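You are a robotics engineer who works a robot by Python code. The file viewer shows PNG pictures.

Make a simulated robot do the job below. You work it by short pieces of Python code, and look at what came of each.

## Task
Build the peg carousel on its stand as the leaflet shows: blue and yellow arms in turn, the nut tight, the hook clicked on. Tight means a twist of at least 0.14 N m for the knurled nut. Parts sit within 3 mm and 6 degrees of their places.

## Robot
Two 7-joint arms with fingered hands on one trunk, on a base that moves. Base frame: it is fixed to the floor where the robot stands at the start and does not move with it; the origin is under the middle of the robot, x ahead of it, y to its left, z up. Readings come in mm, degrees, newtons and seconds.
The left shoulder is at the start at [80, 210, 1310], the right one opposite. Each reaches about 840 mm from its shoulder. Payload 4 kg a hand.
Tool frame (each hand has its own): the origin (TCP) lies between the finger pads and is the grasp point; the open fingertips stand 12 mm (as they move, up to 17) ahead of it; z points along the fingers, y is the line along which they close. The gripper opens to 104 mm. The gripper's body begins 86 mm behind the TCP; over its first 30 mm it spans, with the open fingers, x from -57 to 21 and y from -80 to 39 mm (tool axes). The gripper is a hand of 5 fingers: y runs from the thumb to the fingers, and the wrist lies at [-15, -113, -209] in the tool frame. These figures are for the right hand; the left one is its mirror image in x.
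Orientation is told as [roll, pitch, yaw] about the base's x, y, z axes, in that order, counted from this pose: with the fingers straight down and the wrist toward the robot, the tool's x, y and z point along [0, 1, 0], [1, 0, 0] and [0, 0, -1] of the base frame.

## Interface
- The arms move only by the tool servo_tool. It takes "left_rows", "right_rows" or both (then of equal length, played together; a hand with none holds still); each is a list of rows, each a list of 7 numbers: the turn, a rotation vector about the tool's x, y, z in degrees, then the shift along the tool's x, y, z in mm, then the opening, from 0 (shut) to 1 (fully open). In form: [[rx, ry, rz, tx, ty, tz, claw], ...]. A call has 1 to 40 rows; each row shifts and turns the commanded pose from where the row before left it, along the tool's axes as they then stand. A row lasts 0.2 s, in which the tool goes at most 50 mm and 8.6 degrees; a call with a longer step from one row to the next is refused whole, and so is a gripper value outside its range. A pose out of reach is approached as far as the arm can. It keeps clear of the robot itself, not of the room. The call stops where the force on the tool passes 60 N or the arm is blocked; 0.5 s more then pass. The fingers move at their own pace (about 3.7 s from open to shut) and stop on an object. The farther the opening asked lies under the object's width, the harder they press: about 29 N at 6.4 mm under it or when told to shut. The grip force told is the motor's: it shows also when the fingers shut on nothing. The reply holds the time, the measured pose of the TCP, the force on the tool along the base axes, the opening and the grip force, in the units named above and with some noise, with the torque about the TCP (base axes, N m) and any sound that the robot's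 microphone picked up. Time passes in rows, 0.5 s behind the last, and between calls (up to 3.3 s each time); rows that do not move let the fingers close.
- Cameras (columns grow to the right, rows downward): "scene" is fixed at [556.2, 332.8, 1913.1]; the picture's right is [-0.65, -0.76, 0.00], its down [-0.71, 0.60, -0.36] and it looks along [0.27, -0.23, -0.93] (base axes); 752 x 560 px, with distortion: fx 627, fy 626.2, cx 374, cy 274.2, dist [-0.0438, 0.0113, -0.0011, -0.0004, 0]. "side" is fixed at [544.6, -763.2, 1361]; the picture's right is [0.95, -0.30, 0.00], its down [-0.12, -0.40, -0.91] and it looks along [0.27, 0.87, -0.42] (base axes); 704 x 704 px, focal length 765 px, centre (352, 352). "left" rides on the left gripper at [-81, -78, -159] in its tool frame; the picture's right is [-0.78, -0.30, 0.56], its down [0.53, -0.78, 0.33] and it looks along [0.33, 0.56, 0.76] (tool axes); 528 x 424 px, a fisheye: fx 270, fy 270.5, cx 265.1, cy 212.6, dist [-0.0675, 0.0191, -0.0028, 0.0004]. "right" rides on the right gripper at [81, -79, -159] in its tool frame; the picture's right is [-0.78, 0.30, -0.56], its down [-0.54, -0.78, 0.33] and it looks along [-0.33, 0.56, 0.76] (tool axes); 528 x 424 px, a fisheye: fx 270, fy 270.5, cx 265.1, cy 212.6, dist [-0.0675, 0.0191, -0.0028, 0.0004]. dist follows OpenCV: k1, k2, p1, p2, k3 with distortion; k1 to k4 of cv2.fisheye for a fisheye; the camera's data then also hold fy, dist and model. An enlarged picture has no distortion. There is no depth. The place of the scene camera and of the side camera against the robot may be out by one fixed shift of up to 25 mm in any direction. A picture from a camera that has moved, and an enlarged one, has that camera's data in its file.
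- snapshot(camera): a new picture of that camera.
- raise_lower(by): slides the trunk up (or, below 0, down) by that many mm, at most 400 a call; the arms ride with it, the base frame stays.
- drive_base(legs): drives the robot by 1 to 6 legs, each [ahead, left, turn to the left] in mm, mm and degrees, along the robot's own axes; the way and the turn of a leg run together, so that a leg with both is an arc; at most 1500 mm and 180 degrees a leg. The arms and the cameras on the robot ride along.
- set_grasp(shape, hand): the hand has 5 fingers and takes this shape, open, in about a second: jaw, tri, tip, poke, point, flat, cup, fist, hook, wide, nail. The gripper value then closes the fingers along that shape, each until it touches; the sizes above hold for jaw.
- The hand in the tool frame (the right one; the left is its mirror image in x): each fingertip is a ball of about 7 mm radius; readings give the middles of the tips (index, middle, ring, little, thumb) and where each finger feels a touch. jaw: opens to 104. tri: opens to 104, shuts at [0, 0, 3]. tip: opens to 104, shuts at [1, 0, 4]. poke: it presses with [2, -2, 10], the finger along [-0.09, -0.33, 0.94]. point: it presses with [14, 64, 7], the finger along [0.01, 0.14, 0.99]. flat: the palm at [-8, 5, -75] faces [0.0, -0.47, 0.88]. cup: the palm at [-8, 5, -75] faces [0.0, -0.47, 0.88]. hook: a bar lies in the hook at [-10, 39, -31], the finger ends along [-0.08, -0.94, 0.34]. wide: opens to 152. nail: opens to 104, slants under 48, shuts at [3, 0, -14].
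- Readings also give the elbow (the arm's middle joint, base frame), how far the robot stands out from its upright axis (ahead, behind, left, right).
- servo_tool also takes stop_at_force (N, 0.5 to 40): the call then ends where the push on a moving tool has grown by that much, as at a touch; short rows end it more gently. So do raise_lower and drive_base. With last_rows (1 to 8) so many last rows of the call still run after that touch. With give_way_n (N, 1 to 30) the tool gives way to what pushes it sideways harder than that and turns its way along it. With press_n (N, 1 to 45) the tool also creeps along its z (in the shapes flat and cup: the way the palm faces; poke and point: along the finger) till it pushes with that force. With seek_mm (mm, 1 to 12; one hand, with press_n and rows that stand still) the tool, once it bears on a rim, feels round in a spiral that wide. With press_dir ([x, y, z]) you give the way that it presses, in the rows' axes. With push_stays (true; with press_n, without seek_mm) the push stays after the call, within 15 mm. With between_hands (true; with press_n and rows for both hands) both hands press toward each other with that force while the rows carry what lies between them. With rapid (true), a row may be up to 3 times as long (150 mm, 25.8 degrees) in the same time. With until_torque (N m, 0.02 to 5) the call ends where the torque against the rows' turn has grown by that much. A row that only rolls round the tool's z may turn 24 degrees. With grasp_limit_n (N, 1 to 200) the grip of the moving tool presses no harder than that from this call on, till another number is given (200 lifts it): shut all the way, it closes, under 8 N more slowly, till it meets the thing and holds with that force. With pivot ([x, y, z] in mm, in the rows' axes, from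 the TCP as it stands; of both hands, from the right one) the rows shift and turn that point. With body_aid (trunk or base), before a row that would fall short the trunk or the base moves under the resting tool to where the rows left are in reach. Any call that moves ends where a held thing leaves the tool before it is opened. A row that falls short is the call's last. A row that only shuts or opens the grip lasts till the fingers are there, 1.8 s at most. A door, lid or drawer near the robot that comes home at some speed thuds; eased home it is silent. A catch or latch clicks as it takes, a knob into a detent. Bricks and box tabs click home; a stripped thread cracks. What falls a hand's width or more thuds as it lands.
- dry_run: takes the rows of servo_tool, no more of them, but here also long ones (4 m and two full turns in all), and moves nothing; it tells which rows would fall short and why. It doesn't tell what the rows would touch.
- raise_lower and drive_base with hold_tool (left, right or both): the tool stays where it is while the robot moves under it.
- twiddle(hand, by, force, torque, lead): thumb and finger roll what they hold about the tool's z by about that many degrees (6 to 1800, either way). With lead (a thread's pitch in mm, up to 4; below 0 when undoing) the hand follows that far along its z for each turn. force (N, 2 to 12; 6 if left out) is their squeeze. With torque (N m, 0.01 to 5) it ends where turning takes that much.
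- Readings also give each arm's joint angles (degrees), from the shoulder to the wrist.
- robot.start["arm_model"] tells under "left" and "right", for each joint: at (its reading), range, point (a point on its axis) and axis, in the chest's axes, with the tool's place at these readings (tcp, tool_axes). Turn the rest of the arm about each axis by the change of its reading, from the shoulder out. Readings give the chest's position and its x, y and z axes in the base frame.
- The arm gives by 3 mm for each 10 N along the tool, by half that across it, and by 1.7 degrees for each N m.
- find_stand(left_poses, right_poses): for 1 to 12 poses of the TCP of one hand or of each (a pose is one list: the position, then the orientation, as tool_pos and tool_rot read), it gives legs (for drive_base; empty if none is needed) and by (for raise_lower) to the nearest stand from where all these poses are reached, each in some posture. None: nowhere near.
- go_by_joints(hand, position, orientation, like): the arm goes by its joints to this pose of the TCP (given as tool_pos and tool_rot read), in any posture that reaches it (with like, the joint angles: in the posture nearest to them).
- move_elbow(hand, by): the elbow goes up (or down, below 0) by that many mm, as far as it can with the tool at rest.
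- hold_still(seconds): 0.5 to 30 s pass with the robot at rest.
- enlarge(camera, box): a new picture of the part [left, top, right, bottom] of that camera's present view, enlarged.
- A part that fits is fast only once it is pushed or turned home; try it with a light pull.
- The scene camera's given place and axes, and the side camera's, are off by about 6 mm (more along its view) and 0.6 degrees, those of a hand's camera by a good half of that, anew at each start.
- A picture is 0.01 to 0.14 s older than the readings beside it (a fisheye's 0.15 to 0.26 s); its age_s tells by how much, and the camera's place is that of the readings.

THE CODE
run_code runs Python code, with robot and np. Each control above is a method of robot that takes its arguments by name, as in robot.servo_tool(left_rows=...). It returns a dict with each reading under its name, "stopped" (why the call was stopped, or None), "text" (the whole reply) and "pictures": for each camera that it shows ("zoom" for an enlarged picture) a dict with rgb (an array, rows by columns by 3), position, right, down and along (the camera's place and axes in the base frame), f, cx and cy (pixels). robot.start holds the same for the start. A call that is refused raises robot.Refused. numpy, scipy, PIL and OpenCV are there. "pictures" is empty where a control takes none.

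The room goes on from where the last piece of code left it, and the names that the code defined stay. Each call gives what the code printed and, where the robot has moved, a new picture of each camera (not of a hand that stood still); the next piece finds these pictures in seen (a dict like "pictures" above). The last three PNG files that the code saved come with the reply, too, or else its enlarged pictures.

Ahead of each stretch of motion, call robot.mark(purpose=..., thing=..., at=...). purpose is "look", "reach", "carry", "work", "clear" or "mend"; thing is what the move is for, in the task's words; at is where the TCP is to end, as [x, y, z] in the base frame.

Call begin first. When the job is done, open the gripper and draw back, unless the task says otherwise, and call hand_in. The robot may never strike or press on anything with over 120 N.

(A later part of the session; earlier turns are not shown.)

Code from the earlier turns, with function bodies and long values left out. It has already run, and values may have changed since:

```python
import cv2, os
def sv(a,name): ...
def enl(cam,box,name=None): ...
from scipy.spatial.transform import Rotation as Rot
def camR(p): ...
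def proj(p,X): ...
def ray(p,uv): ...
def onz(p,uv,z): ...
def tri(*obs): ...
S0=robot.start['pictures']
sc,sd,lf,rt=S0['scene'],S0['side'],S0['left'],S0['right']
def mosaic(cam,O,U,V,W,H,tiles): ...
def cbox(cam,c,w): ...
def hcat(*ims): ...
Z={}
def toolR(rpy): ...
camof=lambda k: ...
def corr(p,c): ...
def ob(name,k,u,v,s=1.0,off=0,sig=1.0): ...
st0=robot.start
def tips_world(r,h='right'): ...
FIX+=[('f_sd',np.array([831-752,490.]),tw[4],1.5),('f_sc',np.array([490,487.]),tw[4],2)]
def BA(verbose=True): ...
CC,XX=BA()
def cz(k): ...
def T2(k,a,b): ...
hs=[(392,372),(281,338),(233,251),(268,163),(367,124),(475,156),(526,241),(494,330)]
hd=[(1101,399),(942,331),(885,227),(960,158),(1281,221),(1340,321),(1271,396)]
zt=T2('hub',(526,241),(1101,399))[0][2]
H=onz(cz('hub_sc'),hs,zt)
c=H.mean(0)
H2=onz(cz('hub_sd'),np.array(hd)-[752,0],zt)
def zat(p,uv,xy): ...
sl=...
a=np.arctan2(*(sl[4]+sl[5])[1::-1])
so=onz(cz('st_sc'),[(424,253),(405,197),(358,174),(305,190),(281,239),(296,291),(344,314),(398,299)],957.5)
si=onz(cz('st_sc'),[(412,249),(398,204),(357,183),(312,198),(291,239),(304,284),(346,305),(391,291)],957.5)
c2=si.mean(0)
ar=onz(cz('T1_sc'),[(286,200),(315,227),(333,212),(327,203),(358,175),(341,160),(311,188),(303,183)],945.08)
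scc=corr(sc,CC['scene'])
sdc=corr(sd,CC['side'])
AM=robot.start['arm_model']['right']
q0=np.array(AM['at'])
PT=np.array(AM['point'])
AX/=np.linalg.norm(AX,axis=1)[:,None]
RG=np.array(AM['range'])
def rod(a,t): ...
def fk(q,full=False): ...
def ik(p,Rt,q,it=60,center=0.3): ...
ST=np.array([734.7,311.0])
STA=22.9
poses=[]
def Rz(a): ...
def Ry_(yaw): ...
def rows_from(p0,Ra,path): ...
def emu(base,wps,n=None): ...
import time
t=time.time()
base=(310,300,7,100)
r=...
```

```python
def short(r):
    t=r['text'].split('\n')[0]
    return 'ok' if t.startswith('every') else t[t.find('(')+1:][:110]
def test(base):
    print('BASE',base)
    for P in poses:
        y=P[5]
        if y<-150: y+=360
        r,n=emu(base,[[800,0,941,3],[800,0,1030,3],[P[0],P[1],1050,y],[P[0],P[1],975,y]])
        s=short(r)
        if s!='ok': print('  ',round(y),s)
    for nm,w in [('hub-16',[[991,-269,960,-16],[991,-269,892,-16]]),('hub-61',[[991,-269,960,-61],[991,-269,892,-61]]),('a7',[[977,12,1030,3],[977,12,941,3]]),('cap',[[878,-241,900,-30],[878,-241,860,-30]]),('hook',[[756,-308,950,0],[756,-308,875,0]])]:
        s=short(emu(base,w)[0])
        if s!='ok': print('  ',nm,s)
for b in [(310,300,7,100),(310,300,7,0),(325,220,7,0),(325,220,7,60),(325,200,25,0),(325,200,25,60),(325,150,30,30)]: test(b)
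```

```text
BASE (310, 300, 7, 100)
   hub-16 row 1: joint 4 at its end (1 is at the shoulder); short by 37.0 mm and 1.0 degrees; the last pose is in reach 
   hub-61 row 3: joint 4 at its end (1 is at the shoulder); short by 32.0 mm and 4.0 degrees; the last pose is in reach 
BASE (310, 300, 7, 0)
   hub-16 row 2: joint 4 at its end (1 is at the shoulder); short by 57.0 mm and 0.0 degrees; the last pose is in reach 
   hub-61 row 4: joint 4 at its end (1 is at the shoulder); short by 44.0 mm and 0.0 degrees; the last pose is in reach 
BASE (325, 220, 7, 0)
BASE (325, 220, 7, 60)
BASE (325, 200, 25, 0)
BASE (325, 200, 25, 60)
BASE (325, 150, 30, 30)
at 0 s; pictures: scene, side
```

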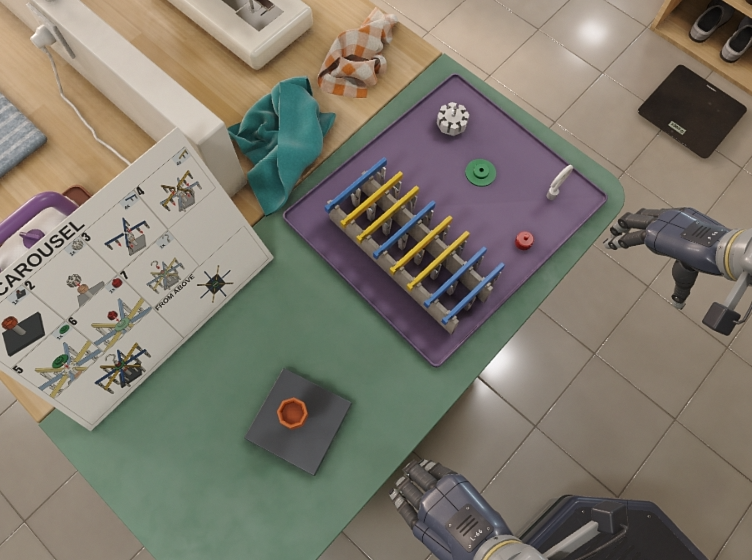

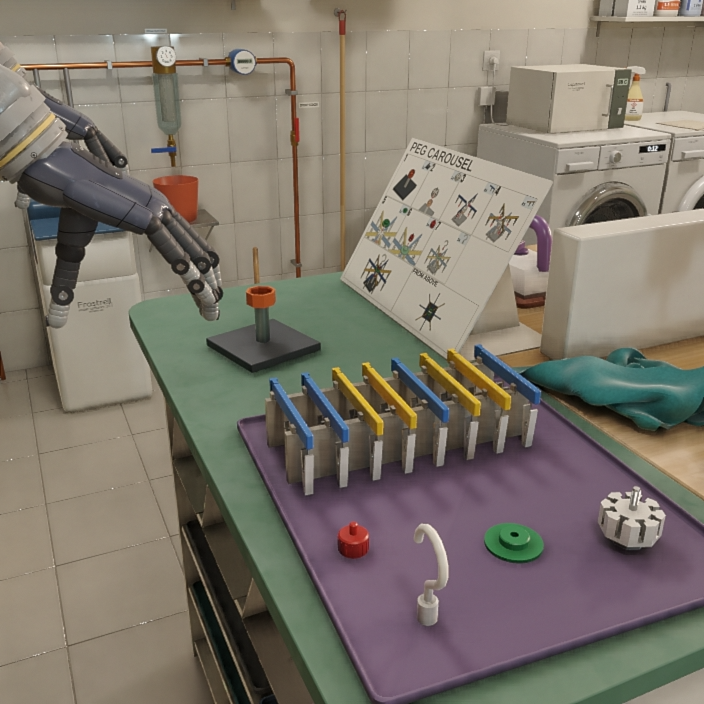

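```python
Z['u_r']=enl('right',cbox('right',(110,240),200)); Z['u_l']=enl('left',cbox('left',(390,240),220)); Z['u_sd']=enl('side',cbox('side',(240,540),320))
sv(hcat(Z['u_r']['rgb'],Z['u_l']['rgb'],Z['u_sd']['rgb']),'a.png')
def wr(base,P):
    bx,by,h,dz=base; sh=np.array([bx,by,1310+dz])+Rz(h)@[80,-210,0]
    w=np.array(P[:3])+Ry_(P[-1])@[-15,-113,-209]; return round(np.linalg.norm(w-sh))
for b in [(305,170,30,0),(305,150,35,0),(305,150,40,0),(310,120,45,0),(300,170,40,0),(290,150,45,0)]:
    print(b,[wr(b,P) for P in poses],[wr(b,P) for P in [[991,-269,892,-16],[977,12,941,3],[697,-4,1030,3],[878,-241,860,-20],[756,-308,880,0],[722,-199,1050,0]]])
    test(b)
```

```text
(305, 170, 30, 0) [438, 509, 529, 490, 406, 312, 278, 341] [531, 419, 138, 448, 446, 279]
BASE (305, 170, 30, 0)
(305, 150, 35, 0) [430, 503, 525, 489, 406, 311, 273, 333] [520, 408, 127, 438, 438, 270]
BASE (305, 150, 35, 0)
(305, 150, 40, 0) [414, 485, 506, 470, 388, 293, 256, 317] [521, 400, 128, 441, 448, 281]
BASE (305, 150, 40, 0)
(310, 120, 45, 0) [408, 483, 507, 475, 395, 300, 256, 312] [504, 386, 113, 426, 434, 265]
BASE (310, 120, 45, 0)
(300, 170, 40, 0) [409, 477, 494, 455, 372, 279, 247, 313] [536, 408, 142, 456, 466, 301]
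BASE (300, 170, 40, 0)
(290, 150, 45, 0) [411, 479, 497, 458, 374, 281, 249, 315] [536, 409, 141, 455, 465, 299]
BASE (290, 150, 45, 0)
at 0 s; pictures: scene, side, a.png
```

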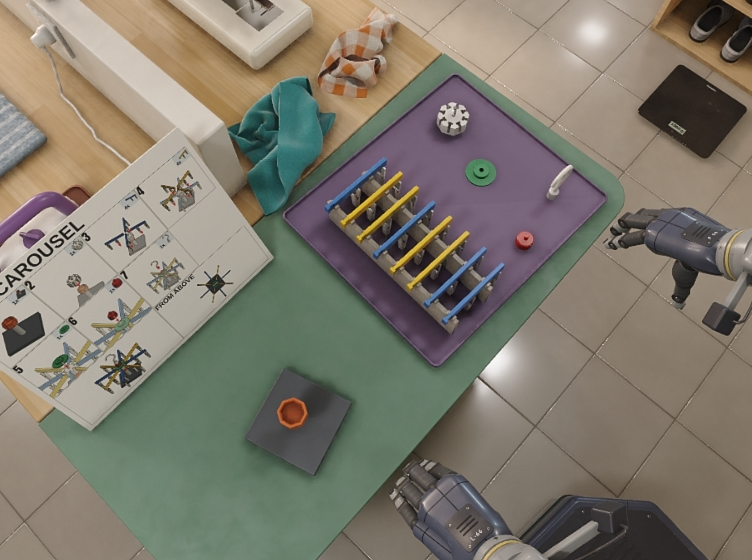

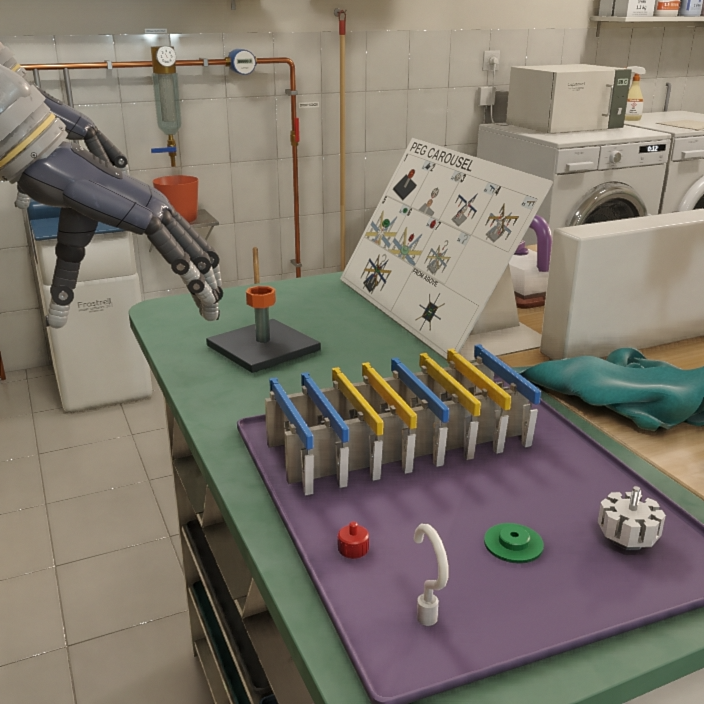

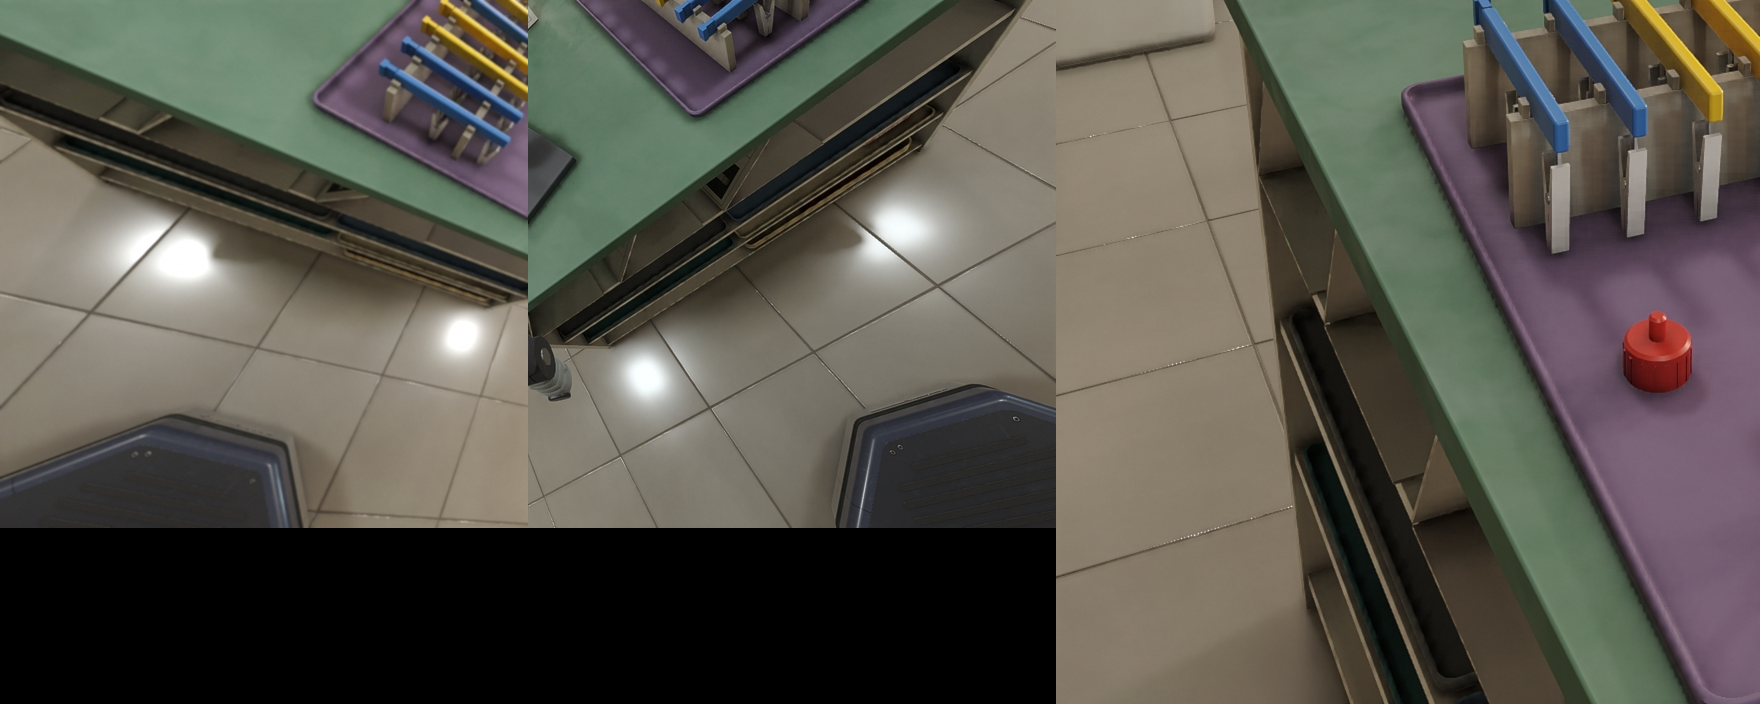

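```python
allP=[[P[0],P[1],z,P[5]] for P in poses for z in (978,1040)]+[[991,-269,892,-16],[977,12,941,3],[697,-4,1000,3],[878,-241,860,-20],[756,-308,880,0],[722,-199,950,0],[720,0,1040,0]]
Wp=np.array([np.array(P[:3])+Ry_(P[-1])@[-15,-113,-209] for P in allP])
out=[]
for x in range(300,480,10):
  for y in range(-60,160,10):
    for z in range(1310,1450,20):
        d=np.linalg.norm(Wp-[x,y,z],axis=1); out.append((min(600-d.max(),(d.min()-170)*0.6),x,y,z,d.min(),d.max()))
out.sort(reverse=True); print(np.array(out[:8])); print(np.array([o for o in out if o[3]==1310][:5]))
ARMX={i:(XX[f'A{i}']+XX[f'B{i}'])/2 for i in range(8)}
def test2(base):
    print('BASE',base,'shoulder',np.array([base[0],base[1],1310+base[3]])+Rz(base[2])@[80,-210,0])
    for P in poses:
        y=P[5]
        if y<-150: y+=360
        r,n=emu(base,[[697,-4,990,3],[697,-4,941,3],[697,-4,1010,3],[P[0],P[1],1050,y],[P[0],P[1],975,y],[P[0],P[1],1030,y],[737,0,990,3],[737,0,941,3]])
        s=short(r)
        if s!='ok': print('  ',round(y),n,s)
    for nm,w in [('hub-16',[[991,-269,960,-16],[991,-269,892,-16]]),('cap',[[878,-241,900,-30],[878,-241,855,-30]]),('hook',[[756,-308,950,0],[756,-308,875,0]])]:
        s=short(emu(base,w)[0])
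        if s!='ok': print('  ',nm,s)
for b in [(250,170,30,0),(265,170,30,60),(280,170,30,100),(285,205,22,70)]: test2(b)
```

```text
[[  22.01  460.     20.   1390.    206.68  576.7 ]
 [  21.19  470.     10.   1410.    212.87  578.81]
 [  21.13  460.     10.   1390.    205.22  577.42]
 [  20.49  470.     40.   1390.    204.14  579.32]
 [  20.11  470.     20.   1410.    214.28  579.89]
 [  19.96  450.     30.   1370.    203.26  579.16]
 [  19.86  420.     20.   1330.    206.77  580.14]
 [  19.44  430.     20.   1350.    206.77  580.56]]
[[  19.43  410.     20.   1310.    206.93  580.57]
 [  18.63  420.     30.   1310.    201.05  577.36]
 [  17.69  420.     40.   1310.    204.    582.31]
 [  17.13  420.     20.   1310.    198.55  573.48]
 [  16.91  430.     50.   1310.    198.18  579.63]]
BASE (250, 170, 30, 0) shoulder [ 424.28   28.13 1310.  ]
BASE (265, 170, 30, 60) shoulder [ 439.28   28.13 1370.  ]
BASE (280, 170, 30, 100) shoulder [ 454.28   28.13 1410.  ]
   -112 17 row 8: joint 1 at its end (1 is at the shoulder); short by 10.0 mm and 3.0 degrees; another posture of the arm
BASE (285, 205, 22, 70) shoulder [ 437.84   40.26 1380.  ]
   -112 16 row 8: joint 1, 2 at its end (1 is at the shoulder); short by 46.0 mm and 16.0 degrees; another posture of the
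at 0 s; pictures: scene, side
```

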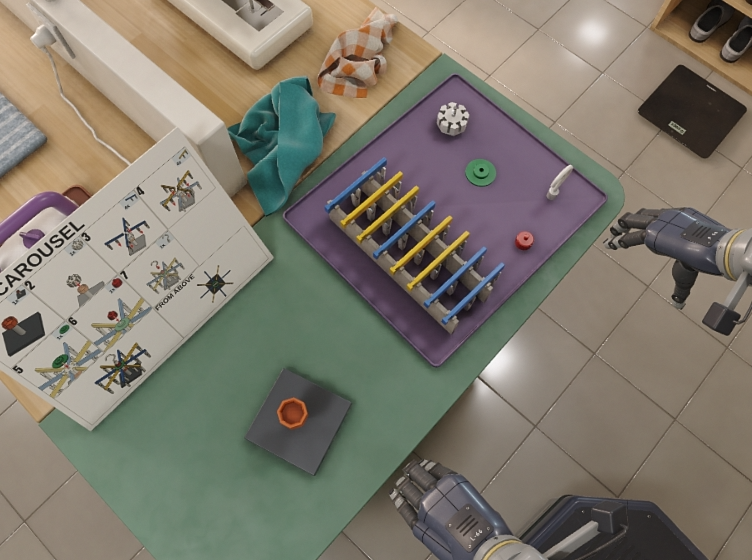

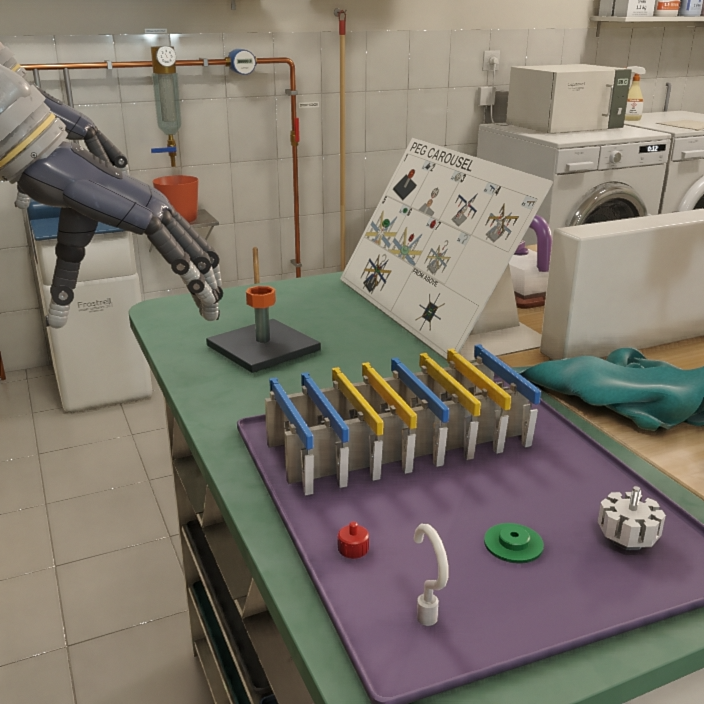

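```python
test2((246,165,32,0))
h=np.radians(32); v=Rz(-16)@np.array([246,167,0])/(np.sin(h/2)/(h/2)); print(v)
robot.mark(purpose='reach',thing='hub',at=[991,-269,890])
r=robot.drive_base(legs=[[float(v[0]),float(v[1]),32.0]]); print(r['text'])
r=robot.set_grasp(shape='tri',hand='right'); print(r['text'])
for i in range(3):
    s=robot.snapshot(camera='right'); print(s['text'][:300], s['pictures']['right']['position'])
```

```text
BASE (246, 165, 32, 0) shoulder [ 425.13   29.3  1310.  ]
[286.21  93.94   0.  ]
time: 2.9
left_tool_pos: [531.1, 635.1, 1133.0]
left_tool_rot: [-0.1, 0.2, 32.9]
left_contact_force: [-0.1, -0.3, -0.2]
left_torque: [0.05, 0.0, -0.02]
left_grip_width: 103.5
left_finger_force: 0.1
left_shape: jaw
left_fingertips: [[-6.7, 58.7, 3.4], [11.1, 59.2, 4.5], [28.1, 60.7, -0.4], [42.7, 56.9, -18.8], [-0.2, -59.6, 1.8]]
left_joint angles: [16.9, 40.8, -11.0, 113.2, 12.0, -115.6, 2.8]
left_elbow: [314.2, 531.4, 1070.6]
right_tool_pos: [791.9, 326.1, 1128.6]
right_tool_rot: [0.0, 0.1, 33.0]
right_contact_force: [-0.4, 0.3, 0.9]
right_torque: [0.02, -0.01, 0.01]
right_grip_width: 103.9
right_finger_force: 0.0
right_shape: jaw
right_fingertips: [[6.3, 58.5, 3.3], [-11.0, 59.3, 3.0], [-28.1, 58.7, -0.9], [-43.1, 57.4, -18.3], [0.5, -59.1, 2.4]]
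right_joint angles: [12.3, 46.4, -22.1, 102.0, 11.1, -108.1, 15.8]
right_elbow: [622.3, 104.1, 1091.8]
trunk travel left (down, up): [-685.0, 155.0]
robot x, y, heading: [247.0, 171.8, 32.9]
stands out: [617.0, 270.0, 319.0, 318.0]
chest position: [250.8, 174.8, 1309.1]
chest axes: [[0.8394, 0.5436, -0.003], [-0.5436, 0.8394, -0.0003], [0.0024, 0.0019, 1.0]]
time: 3.8
left_tool_pos: [530.9, 634.7, 1133.1]
left_tool_rot: [-0.1, 0.2, 32.9]
left_contact_force: [-0.4, -0.2, -0.1]
left_torque: [0.0, -0.03, -0.01]
left_grip_width: 103.5
left_finger_force: 0.1
left_shape: jaw
left_fingertips: [[-6.7, 58.7, 3.4], [11.1, 59.2, 4.5], [28.1, 60.7, -0.4], [42.7, 56.9, -18.8], [-0.2, -59.6, 1.8]]
left_joint angles: [16.9, 40.7, -11.0, 113.1, 12.0, -115.5, 2.8]
left_elbow: [314.2, 531.4, 1070.6]
right_tool_pos: [791.7, 325.6, 1128.6]
right_tool_rot: [0.0, 0.1, 33.0]
right_contact_force: [-0.6, 0.1, -0.2]
right_torque: [-0.05, -0.01, 0.0]
right_grip_width: 102.4
right_finger_force: 0.0
right_shape: tri
right_fingertips: [[7.3, 57.3, 3.2], [-8.7, 59.3, 3.7], [-24.9, -6.3, -53.2], [-36.6, -8.6, -56.5], [0.1, -60.0, 2.6]]
right_joint angles: [12.3, 46.3, -22.1, 102.0, 11.1, -108.1, 15.8]
right_elbow: [622.3, 104.1, 1091.8]
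trunk travel left (down, up): [-685.0, 155.0]
robot x, y, heading: [247.0, 171.8, 32.9]
stands out: [617.0, 270.0, 319.0, 319.0]
chest position: [250.5, 174.3, 1309.1]
chest axes: [[0.8394, 0.5435, -0.0026], [-0.5435, 0.8394, -0.0001], [0.0022, 0.0015, 1.0]]
taken [ 681.   352.5 1288.2]
taken [ 681.   352.5 1288.2]
taken [ 681.   352.5 1288.2]
at 4 s; pictures: scene, right, left, side
```

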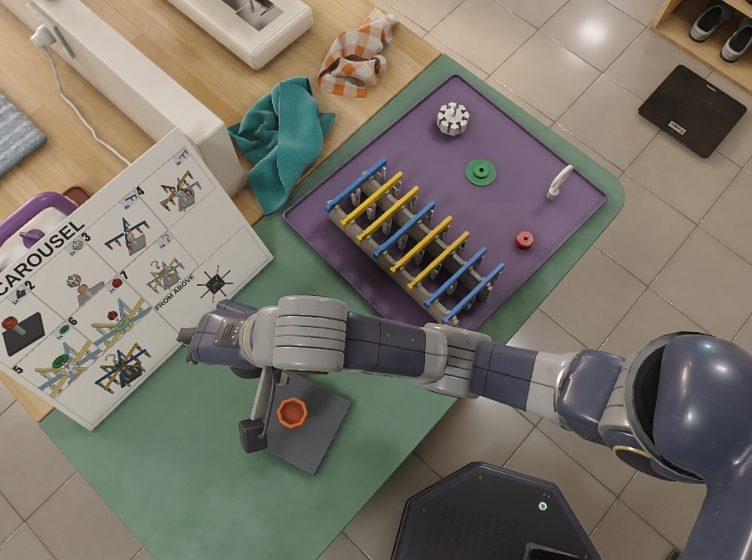

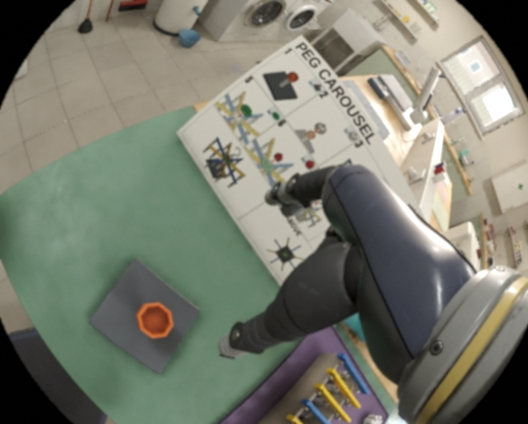

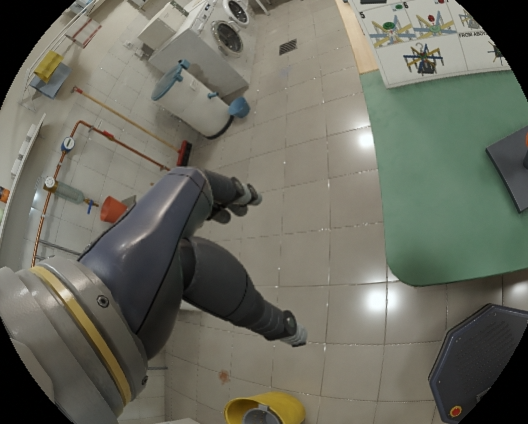

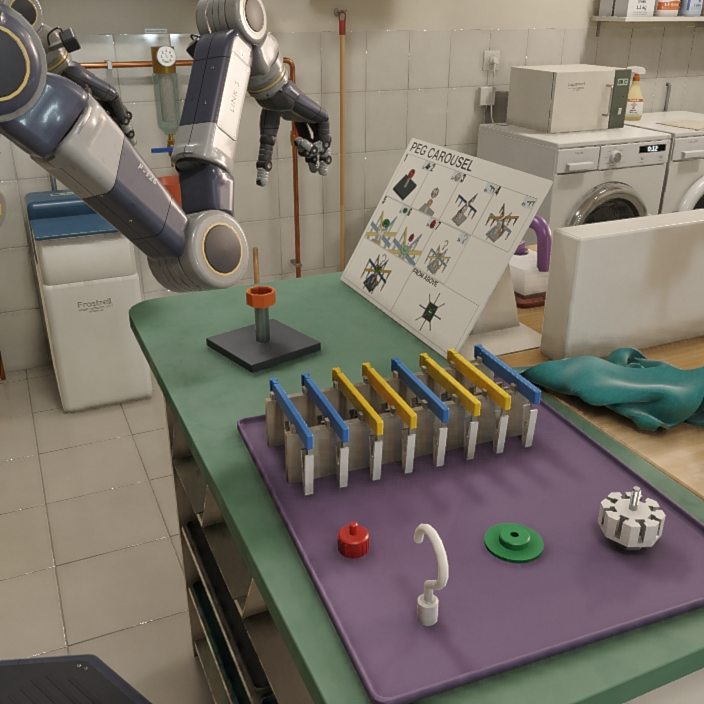

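```python
def corr(p,c):
    q=dict(p); R=camR(p); R2=Rot.from_rotvec(np.radians(c[3:6])).as_matrix()@R
    if 'Rv' in p: R2=p['Rv']@R2
    q['position']=p['position']+c[:3]@R; q['right'],q['down'],q['along']=R2; return q
SUF={'scene':'sc','side':'sd','right':'r','left':'l'}
DIM={'scene':(752,560),'side':(704,704),'left':(528,424),'right':(528,424)}
def look(name,cam,X,size,N=700,up=None):
    X=np.array(X,float)
    raw=S0[cam] if cam in('scene','side') else robot.snapshot(camera=cam)['pictures'][cam]
    pc=corr(raw,CC[cam]); d=X-pc['position']; D=np.linalg.norm(d); d/=D
    if up is None: up=[1,0,0] if cam=='scene' else [0,0,1]
    rr=np.cross(d,up); rr/=np.linalg.norm(rr); dn=np.cross(d,rr)
    a=np.linspace(0,2*np.pi,16,endpoint=False)
    q=proj(pc,X+size*0.54*(np.outer(np.cos(a),rr)+np.outer(np.sin(a),dn)))
    W,H=DIM[cam]
    box=[int(max(0,np.floor(q[:,0].min()))),int(max(0,np.floor(q[:,1].min()))),int(min(W,np.ceil(q[:,0].max()))),int(min(H,np.ceil(q[:,1].max())))]
    p=enl(cam,box); pc=corr(p,CC[cam]); Rv=np.array([rr,dn,d])@camR(pc).T
    f=N*D/size; K=np.array([[p['f'],0,p['cx']],[0,p['f'],p['cy']],[0,0,1]]); Kv=np.array([[f,0,N/2],[0,f,N/2],[0,0,1]])
    im=cv2.warpPerspective(p['rgb'],Kv@Rv@np.linalg.inv(K),(N,N),flags=cv2.INTER_CUBIC)
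    o=dict(p); o.update(rgb=im,f=f,cx=N/2,cy=N/2,Rv=Rv); k=name+'_'+SUF[cam]; Z[k]=o; return k
def draw(k,polys=(),pts=(),col=(255,0,255),im=None):
    p=cz(k); im=p['rgb'].copy() if im is None else im
    for P in polys:
        q=proj(p,P); cv2.polylines(im,[np.round(q*16).astype(np.int32)],True,col,1,cv2.LINE_AA,4)
    for X in pts:
        q=proj(p,X)[0]; cv2.circle(im,tuple(int(v) for v in np.round(q*16)),32,col,-1,cv2.LINE_AA,4)
    return im
def octa(c,ap,ang,z):
    a=np.radians(ang+22.5+45*np.arange(8)); R=ap/np.cos(np.pi/8); return np.c_[c[0]+R*np.cos(a),c[1]+R*np.sin(a),np.full(8,z)]
def ball(k,X,rad):
    d=X-cz(k)['position']; d/=np.linalg.norm(d); u=np.cross(d,[0.1,0.2,1]); u/=np.linalg.norm(u); v=np.cross(d,u); a=np.linspace(0,2*np.pi,32,endpoint=False)
    return X+rad*(np.outer(np.cos(a),u)+np.outer(np.sin(a),v))
last=r; r1=r
k1=look('c1','right',[*ST,915],190,up=[1,0,0])
tw=tips_world(r)
k2=look('c1','side',r['right_tool_pos'],160)
k3=look('c1t','right',tw[4],60); k4=look('c1i','right',tw[0],70)
k5=look('c1a','right',ARMX[6],150)
sv(hcat(draw(k1,[],[XX[n] for n in XX if n[0] in 'PO']),draw(k2,[ball(k2,t,7) for t in tw])),'a.png')
sv(hcat(draw(k3,[ball(k3,t,7) for t in tw]),draw(k4,[ball(k4,t,7) for t in tw])),'b.png')
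sv(draw(k5,[],[XX[n] for n in XX if n[0] in 'AB']),'c.png')
```

```text
at 4 s; pictures: a.png, b.png, c.png
```

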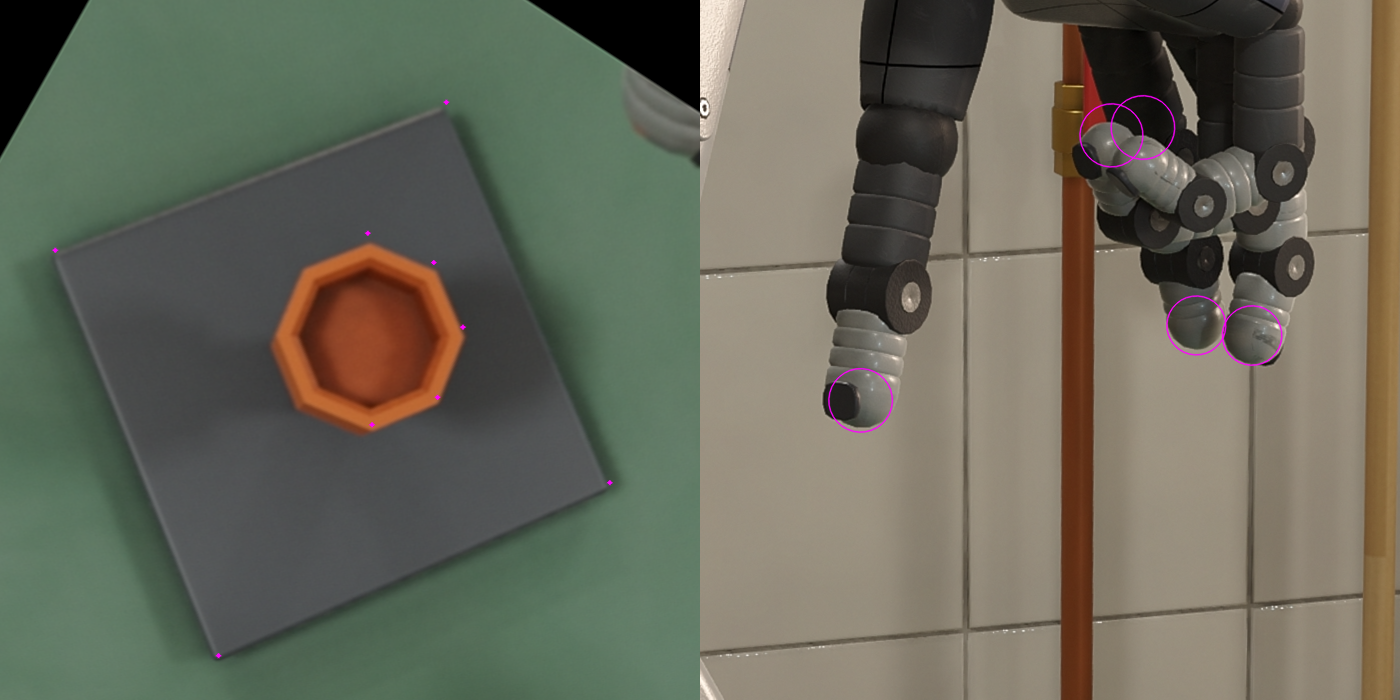

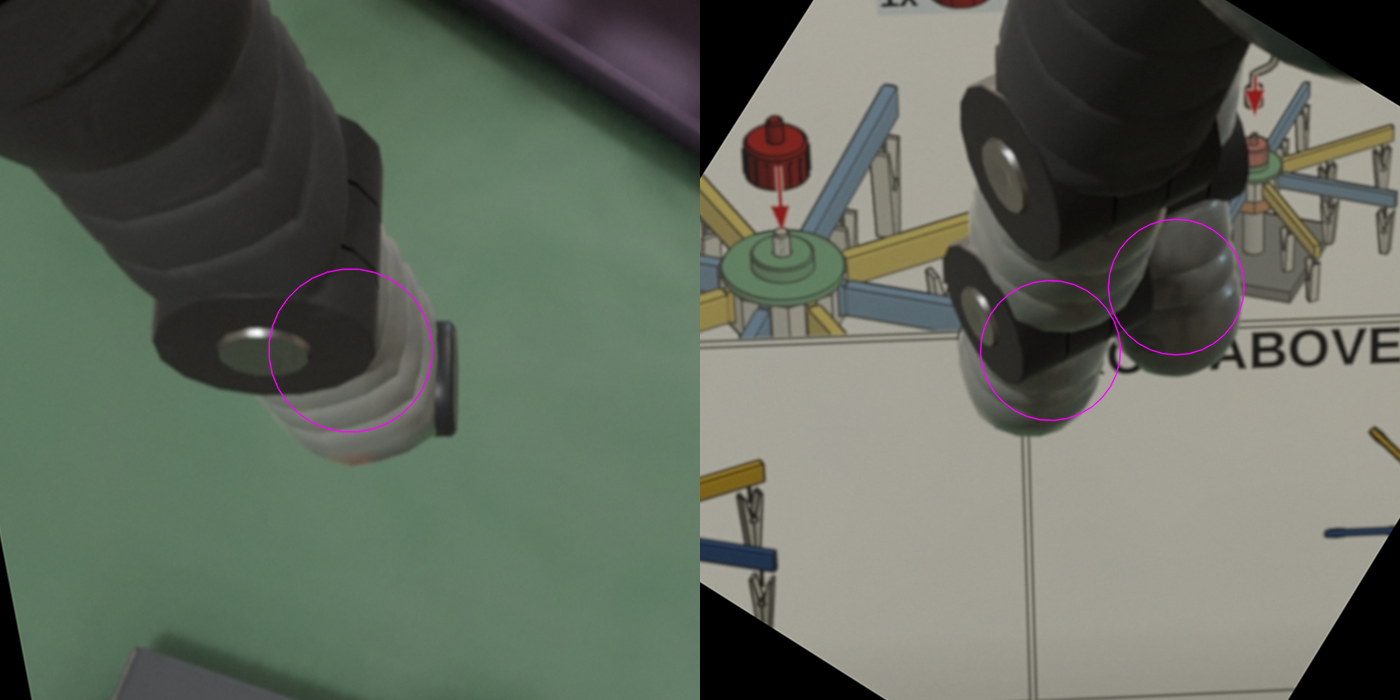

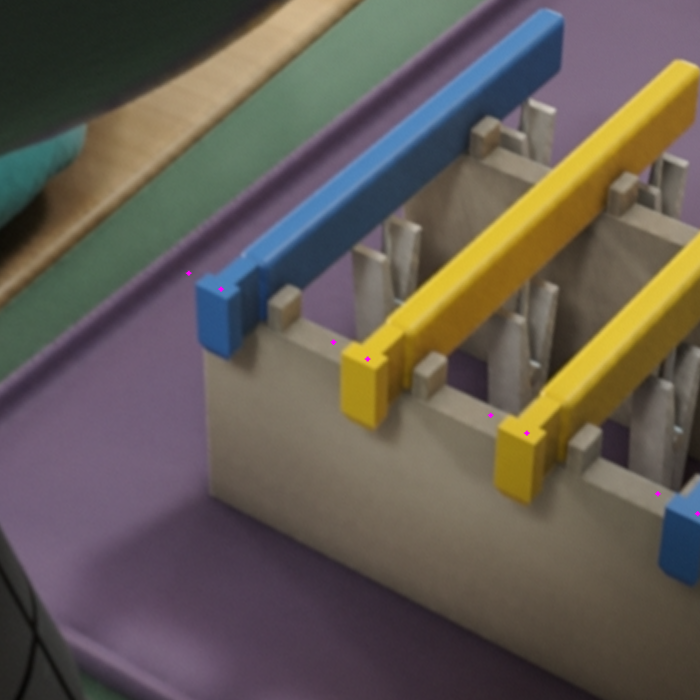

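```python
for n,uv in dict(O4=(370,242),O2=(437,268),O1=(465,334),O0=(439,401),O3=(373,429),P1=(444,109),P2=(609,483),P3=(219,656),P4=(57,256)).items(): ob(n,'c1_r',*uv,sig=2)
for n,uv in dict(B7=(196,287),A7=(228,302),B6=(341,355),A6=(375,371),B5=(497,427),A5=(533,444)).items(): ob(n,'c1a_r',*uv,sig=2.5)
FIX+=[('c1t_r',np.array([352,381.]),tw[4],.6),('c1i_r',np.array([329,365.]),tw[0],.6),('c1i_r',np.array([472,308.]),tw[1],.6),('c1_sd',np.array([162,396.]),tw[4],.7),('c1_sd',np.array([494,321.]),tw[0],.7),('c1_sd',np.array([554,335.]),tw[1],.7)]
CC,XX=BA()
```

```text
cost 71.75037025159017 shift [ -6.4  -18.71  -2.34]
scene [18.99 -5.78  7.92 -0.12 -0.42  0.  ]
side [ -0.57   9.66 -18.88   0.07  -0.03  -0.  ]
right [ 0.96 -1.17  8.07  0.26 -0.14  0.35]
left [ 0.43 -0.16 -5.2   0.09 -0.15 -0.23]
stud [ 989.64 -271.31  927.26] [('hub_sc', [0.5, 0.1]), ('hub_sd', [0.2, -0.2]), ('hub_r', [-0.4, -0.3]), ('hub_l', [0.0, 0.6])]
cap [ 877.11 -242.79  876.31] [('cap_sc', [-0.4, -0.2]), ('cap_sd', [-0.1, -0.0]), ('hub_r', [-0.2, 0.3]), ('hub_l', [0.9, -0.1])]
nut [ 721.77 -200.92  895.19] [('nut_sc', [-0.2, -0.3]), ('nut_sd', [-0.3, 0.2]), ('hub_l', [-0.3, -0.4])]
P1 [817.54 273.71 875.19] [('st_sc', [-0.5, 0.6]), ('st_sd', [-1.2, 0.2]), ('st_l', [-0.1, 0.2]), ('st_r', [0.9, -2.0]), ('c1_r', [1.5, -0.9])]
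P2 [700.32 224.3  875.2 ] [('st_sc', [-0.2, -1.3]), ('st_sd', [0.6, 0.4]), ('st_l', [-0.0, -1.1]), ('st_r', [-1.3, 0.0]), ('c1_r', [-1.0, 2.2])]
P3 [650.02 342.09 875.22] [('st_sc', [-0.7, 0.9]), ('st_sd', [1.0, -0.7]), ('st_l', [-0.3, 0.9]), ('st_r', [1.9, 0.6]), ('c1_r', [0.3, 1.5])]
P4 [767.86 391.48 875.21] [('st_sc', [0.4, 2.0]), ('st_sd', [0.7, 0.3]), ('c1_r', [0.5, -0.7])]
A0 [689.99  33.55 945.66] [('T1_sc', [1.2, 1.9]), ('T1_sd', [3.2, -0.7])]
B0 [698.72  33.85 945.64] [('T1_sc', [-0.4, -0.9]), ('T1_sd', [-1.0, -0.1])]
A1 [729.97  35.72 945.71] [('T1_sc', [0.7, 1.7]), ('T1_sd', [2.2, -0.2])]
B1 [738.7   36.06 945.62] [('T1_sc', [-0.4, -1.2]), ('T1_sd', [-1.3, -0.2])]
A2 [769.65  38.09 945.73] [('T1_sc', [0.4, 1.2]), ('T1_sd', [1.3, 0.1])]
B2 [778.31  38.41 945.65] [('T1_sc', [-0.8, -2.0]), ('T1_sd', [-2.5, 0.3])]
A3 [809.54  40.41 945.74] [('T1_sc', [0.4, 1.4]), ('T1_sd', [1.5, 0.2])]
B3 [818.5   40.8  945.67] [('T1_sc', [-0.4, -1.0]), ('T1_sd', [-1.1, 0.2])]
A4 [849.11  42.66 945.68] [('T2_sc', [0.1, 0.3]), ('T2_sd', [0.3, -0.1])]
B4 [858.41  42.88 945.63] [('T2_sc', [-0.6, -2.3]), ('T2_sd', [-2.5, 0.1])]
A5 [889.22  45.04 945.74] [('T2_sc', [0.2, 0.8]), ('T2_sd', [1.0, 0.1]), ('c1a_r', [-0.0, 1.4])]
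B5 [898.28  45.35 945.69] [('T2_sc', [-0.4, -1.1]), ('T2_sd', [-1.1, 0.4]), ('c1a_r', [-0.1, 0.6])]
A6 [929.21  47.69 945.72] [('T2_sc', [0.4, 1.1]), ('T2_sd', [1.1, -0.0]), ('c1a_r', [-0.7, 0.1])]
B6 [938.46  47.93 945.61] [('T2_sc', [-0.0, -0.9]), ('T2_sd', [-1.0, -0.3]), ('c1a_r', [-0.7, -0.9])]
A7 [968.99  49.93 945.75] [('T2_sc', [0.2, 2.3]), ('T2_sd', [1.8, 0.2]), ('c1a_r', [0.2, -1.0])]
B7 [978.38  50.2  945.63] [('T2_sc', [-0.2, -0.5]), ('T2_sd', [-0.7, -0.0]), ('c1a_r', [-0.1, -2.0])]
O0 [717.55 292.1  957.75] [('st_sc', [-1.8, -2.1]), ('st_sd', [-1.5, 1.1]), ('c1_r', [-0.1, 1.2])]
O1 [734.53 285.64 957.75] [('st_sc', [0.4, 0.7]), ('st_sd', [0.5, 0.5]), ('c1_r', [-0.6, -0.8])]
O2 [750.37 292.6  957.71] [('st_sc', [0.7, 0.6]), ('st_sd', [1.0, -0.1]), ('c1_r', [-1.3, 0.8])]
O3 [710.77 308.07 957.69] [('st_sc', [-1.7, -2.3]), ('st_sd', [-2.1, 0.3]), ('c1_r', [0.6, 0.6])]
O4 [757.13 308.81 957.58] [('st_sc', [1.8, 1.1]), ('st_sd', [0.8, -2.7]), ('c1_r', [0.1, -1.8])]
fix f_sd [-0.12  0.81]
fix f_sc [-8.8   3.94]
fix c1t_r [-2.21 -4.64]
fix c1i_r [10.69  4.2 ]
fix c1i_r [-6.9  -2.23]
fix c1_sd [-1.08  1.  ]
fix c1_sd [2.38 0.95]
fix c1_sd [-1.86 -2.94]
at 4 s; pictures: none, as the robot has not moved
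```

```python
def meas(r=None):
    r=r or last; m=np.r_[r['right_tool_pos'],r['right_tool_rot']].astype(float)
    if 'CMD' in globals(): m[5]+=360*np.round((CMD[5]-m[5])/360)
    return m
CMD=np.r_[np.array(last['right_tool_pos']),np.array(last['right_tool_rot']),104.0]
def W(x,y,z,yaw,op,roll=0,pitch=0): return np.array([x,y,z,roll,pitch,yaw,op],float)
def plan(wps,v=44,w=8.0,blend=0.5,rmax=None,acc=3.0,start=None):
    P=[(CMD if start is None else start).copy()]+[np.array(p,float) for p in wps]
    cl=lambda a,b:max(np.linalg.norm(b[:3]-a[:3])/v,np.linalg.norm(b[3:6]-a[3:6])/w,1e-6)
    D=[P[0]]
    for i in range(1,len(P)-1):
        la,lb=cl(P[i-1],P[i]),cl(P[i],P[i+1])
        fa=min(blend,(rmax or 3)/la); fb=min(blend,(rmax or 3)/lb)
        a=P[i]+(P[i-1]-P[i])*fa; b=P[i]+(P[i+1]-P[i])*fb
        for t in np.linspace(0,1,15): D.append((1-t)**2*a+2*t*(1-t)*P[i]+t*t*b)
    D.append(P[-1]); D=np.array(D)
    s=np.r_[0,np.cumsum([cl(a,b) for a,b in zip(D[:-1],D[1:])])]; L=s[-1]
    n=1
    while True:
        k=np.arange(n)+0.5; sp=np.minimum(1,np.minimum(k,n-k)/acc)
        if sp.sum()>=L: break
        n+=1
    ss=np.cumsum(sp)/sp.sum()*L
    return np.array([np.interp(ss,s,D[:,j]) for j in range(7)]).T
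def torows(path,start=None):
    c=CMD if start is None else start
    return rows_from(c[:3],toolR(c[3:6]),[(p[:3],toolR(p[3:6]),float(np.clip(p[6]/104,0,1))) for p in path])
def rep(r):
    keys=['time','right_tool_pos','right_tool_rot','right_contact_force','right_torque','right_grip_width','right_finger_force','right_joint angles','right_elbow']
    print('stopped:',r['stopped'],'|',' | '.join(f"{k.replace('right_','')} {r.get(k)}" for k in keys))
    skip=tuple(keys)+('left_','trunk','robot x','stands','chest axes','right_shape')
    for l in r['text'].split('\n'):
        if not l.startswith(skip): print('   ',l)
def run(path,check=True,quiet=False,**kw):
    global CMD,last
    path=np.atleast_2d(path)
    if check and len(path)<=40:
        s=short(robot.dry_run(right_rows=torows(path)))
        if s!='ok': raise RuntimeError('dry run: '+s)
    for i in range(0,len(path),40):
        r=robot.servo_tool(right_rows=torows(path[i:i+40]),**kw); last=r; CMD=path[i:i+40][-1].copy()
        if r['stopped']: break
    if not quiet: rep(r); print('    meas-cmd',meas()-CMD[:6])
    return r
def go(*wps,v=44,w=8.0,blend=0.5,rmax=None,acc=3.0,**kw): return run(plan(wps,v,w,blend,rmax,acc),**kw)
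def grip(op,n=1,**kw):
    p=CMD.copy(); p[6]=op; return run([p]*n,check=False,**kw)
def sync():
    CMD[:6]=meas()
HUB=XX['stud'].copy(); zt=T2('hub',(526,241),(1101,399))[0][2]
H=onz(cz('hub_sc'),hs,zt); HUB=H.mean(0); HA=np.mean(np.degrees(np.arctan2(*(H-HUB)[:,1::-1].T))%45)+22.5; print(HUB,HA)
ST=np.mean([XX[f'P{i}'] for i in (1,2,3,4)],0)[:2]; print(ST,[np.degrees(np.arctan2(*(XX[f'P{i}'][:2]-ST)[::-1]))%45 for i in (1,2,3,4)])
robot.mark(purpose='reach',thing='hub',at=[float(HUB[0]),float(HUB[1]),895])
r=go(W(930,30,1090,8,88),W(HUB[0],HUB[1],1010,HA-45,76),W(HUB[0],HUB[1],935,HA-45,76))
tw=tips_world(r)
k1=look('c2','right',HUB+[0,0,10],120); k2=look('c2','side',HUB+[0,0,20],130); k3=look('c2','scene',HUB+[0,0,20],130)
sv(hcat(*[draw(k,[octa(HUB,28.1,HA,HUB[2])]+[ball(k,tw[i],7) for i in (0,1,4)],[XX['stud']]) for k in (k1,k2)]),'a.png')
```

```text
[ 989.56 -271.28  902.88] 29.337601233938535
[733.93 307.9 ] [np.float64(22.76047123982529), np.float64(23.093548234302133), np.float64(22.82846880296995), np.float64(22.908228972023508)]
stopped: None | time 8.1 | tool_pos [990.1, -272.1, 934.8] | tool_rot [0.1, 0.1, -15.7] | contact_force [-0.5, -0.1, 0.6] | torque [0.01, 0.0, 0.01] | grip_width 78.1 | finger_force 0.0 | joint angles [65.4, 54.9, 3.1, 35.9, 11.0, -56.1, -22.7] | elbow [628.6, -83.8, 1121.8]
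    right_fingertips: [[7.8, 44.9, 3.7], [-9.1, 44.9, 3.6], [-25.1, -7.5, -55.5], [-35.8, -7.8, -61.1], [0.3, -46.2, 4.0]]
    right joints allow a turn about the tool's z of: [70.0, -30.0]
    chest position: [250.7, 172.5, 1308.9]
    meas-cmd [ 0.54 -0.82 -0.2   0.1   0.1  -0.04]
at 8 s; pictures: scene, right, side, a.png
```

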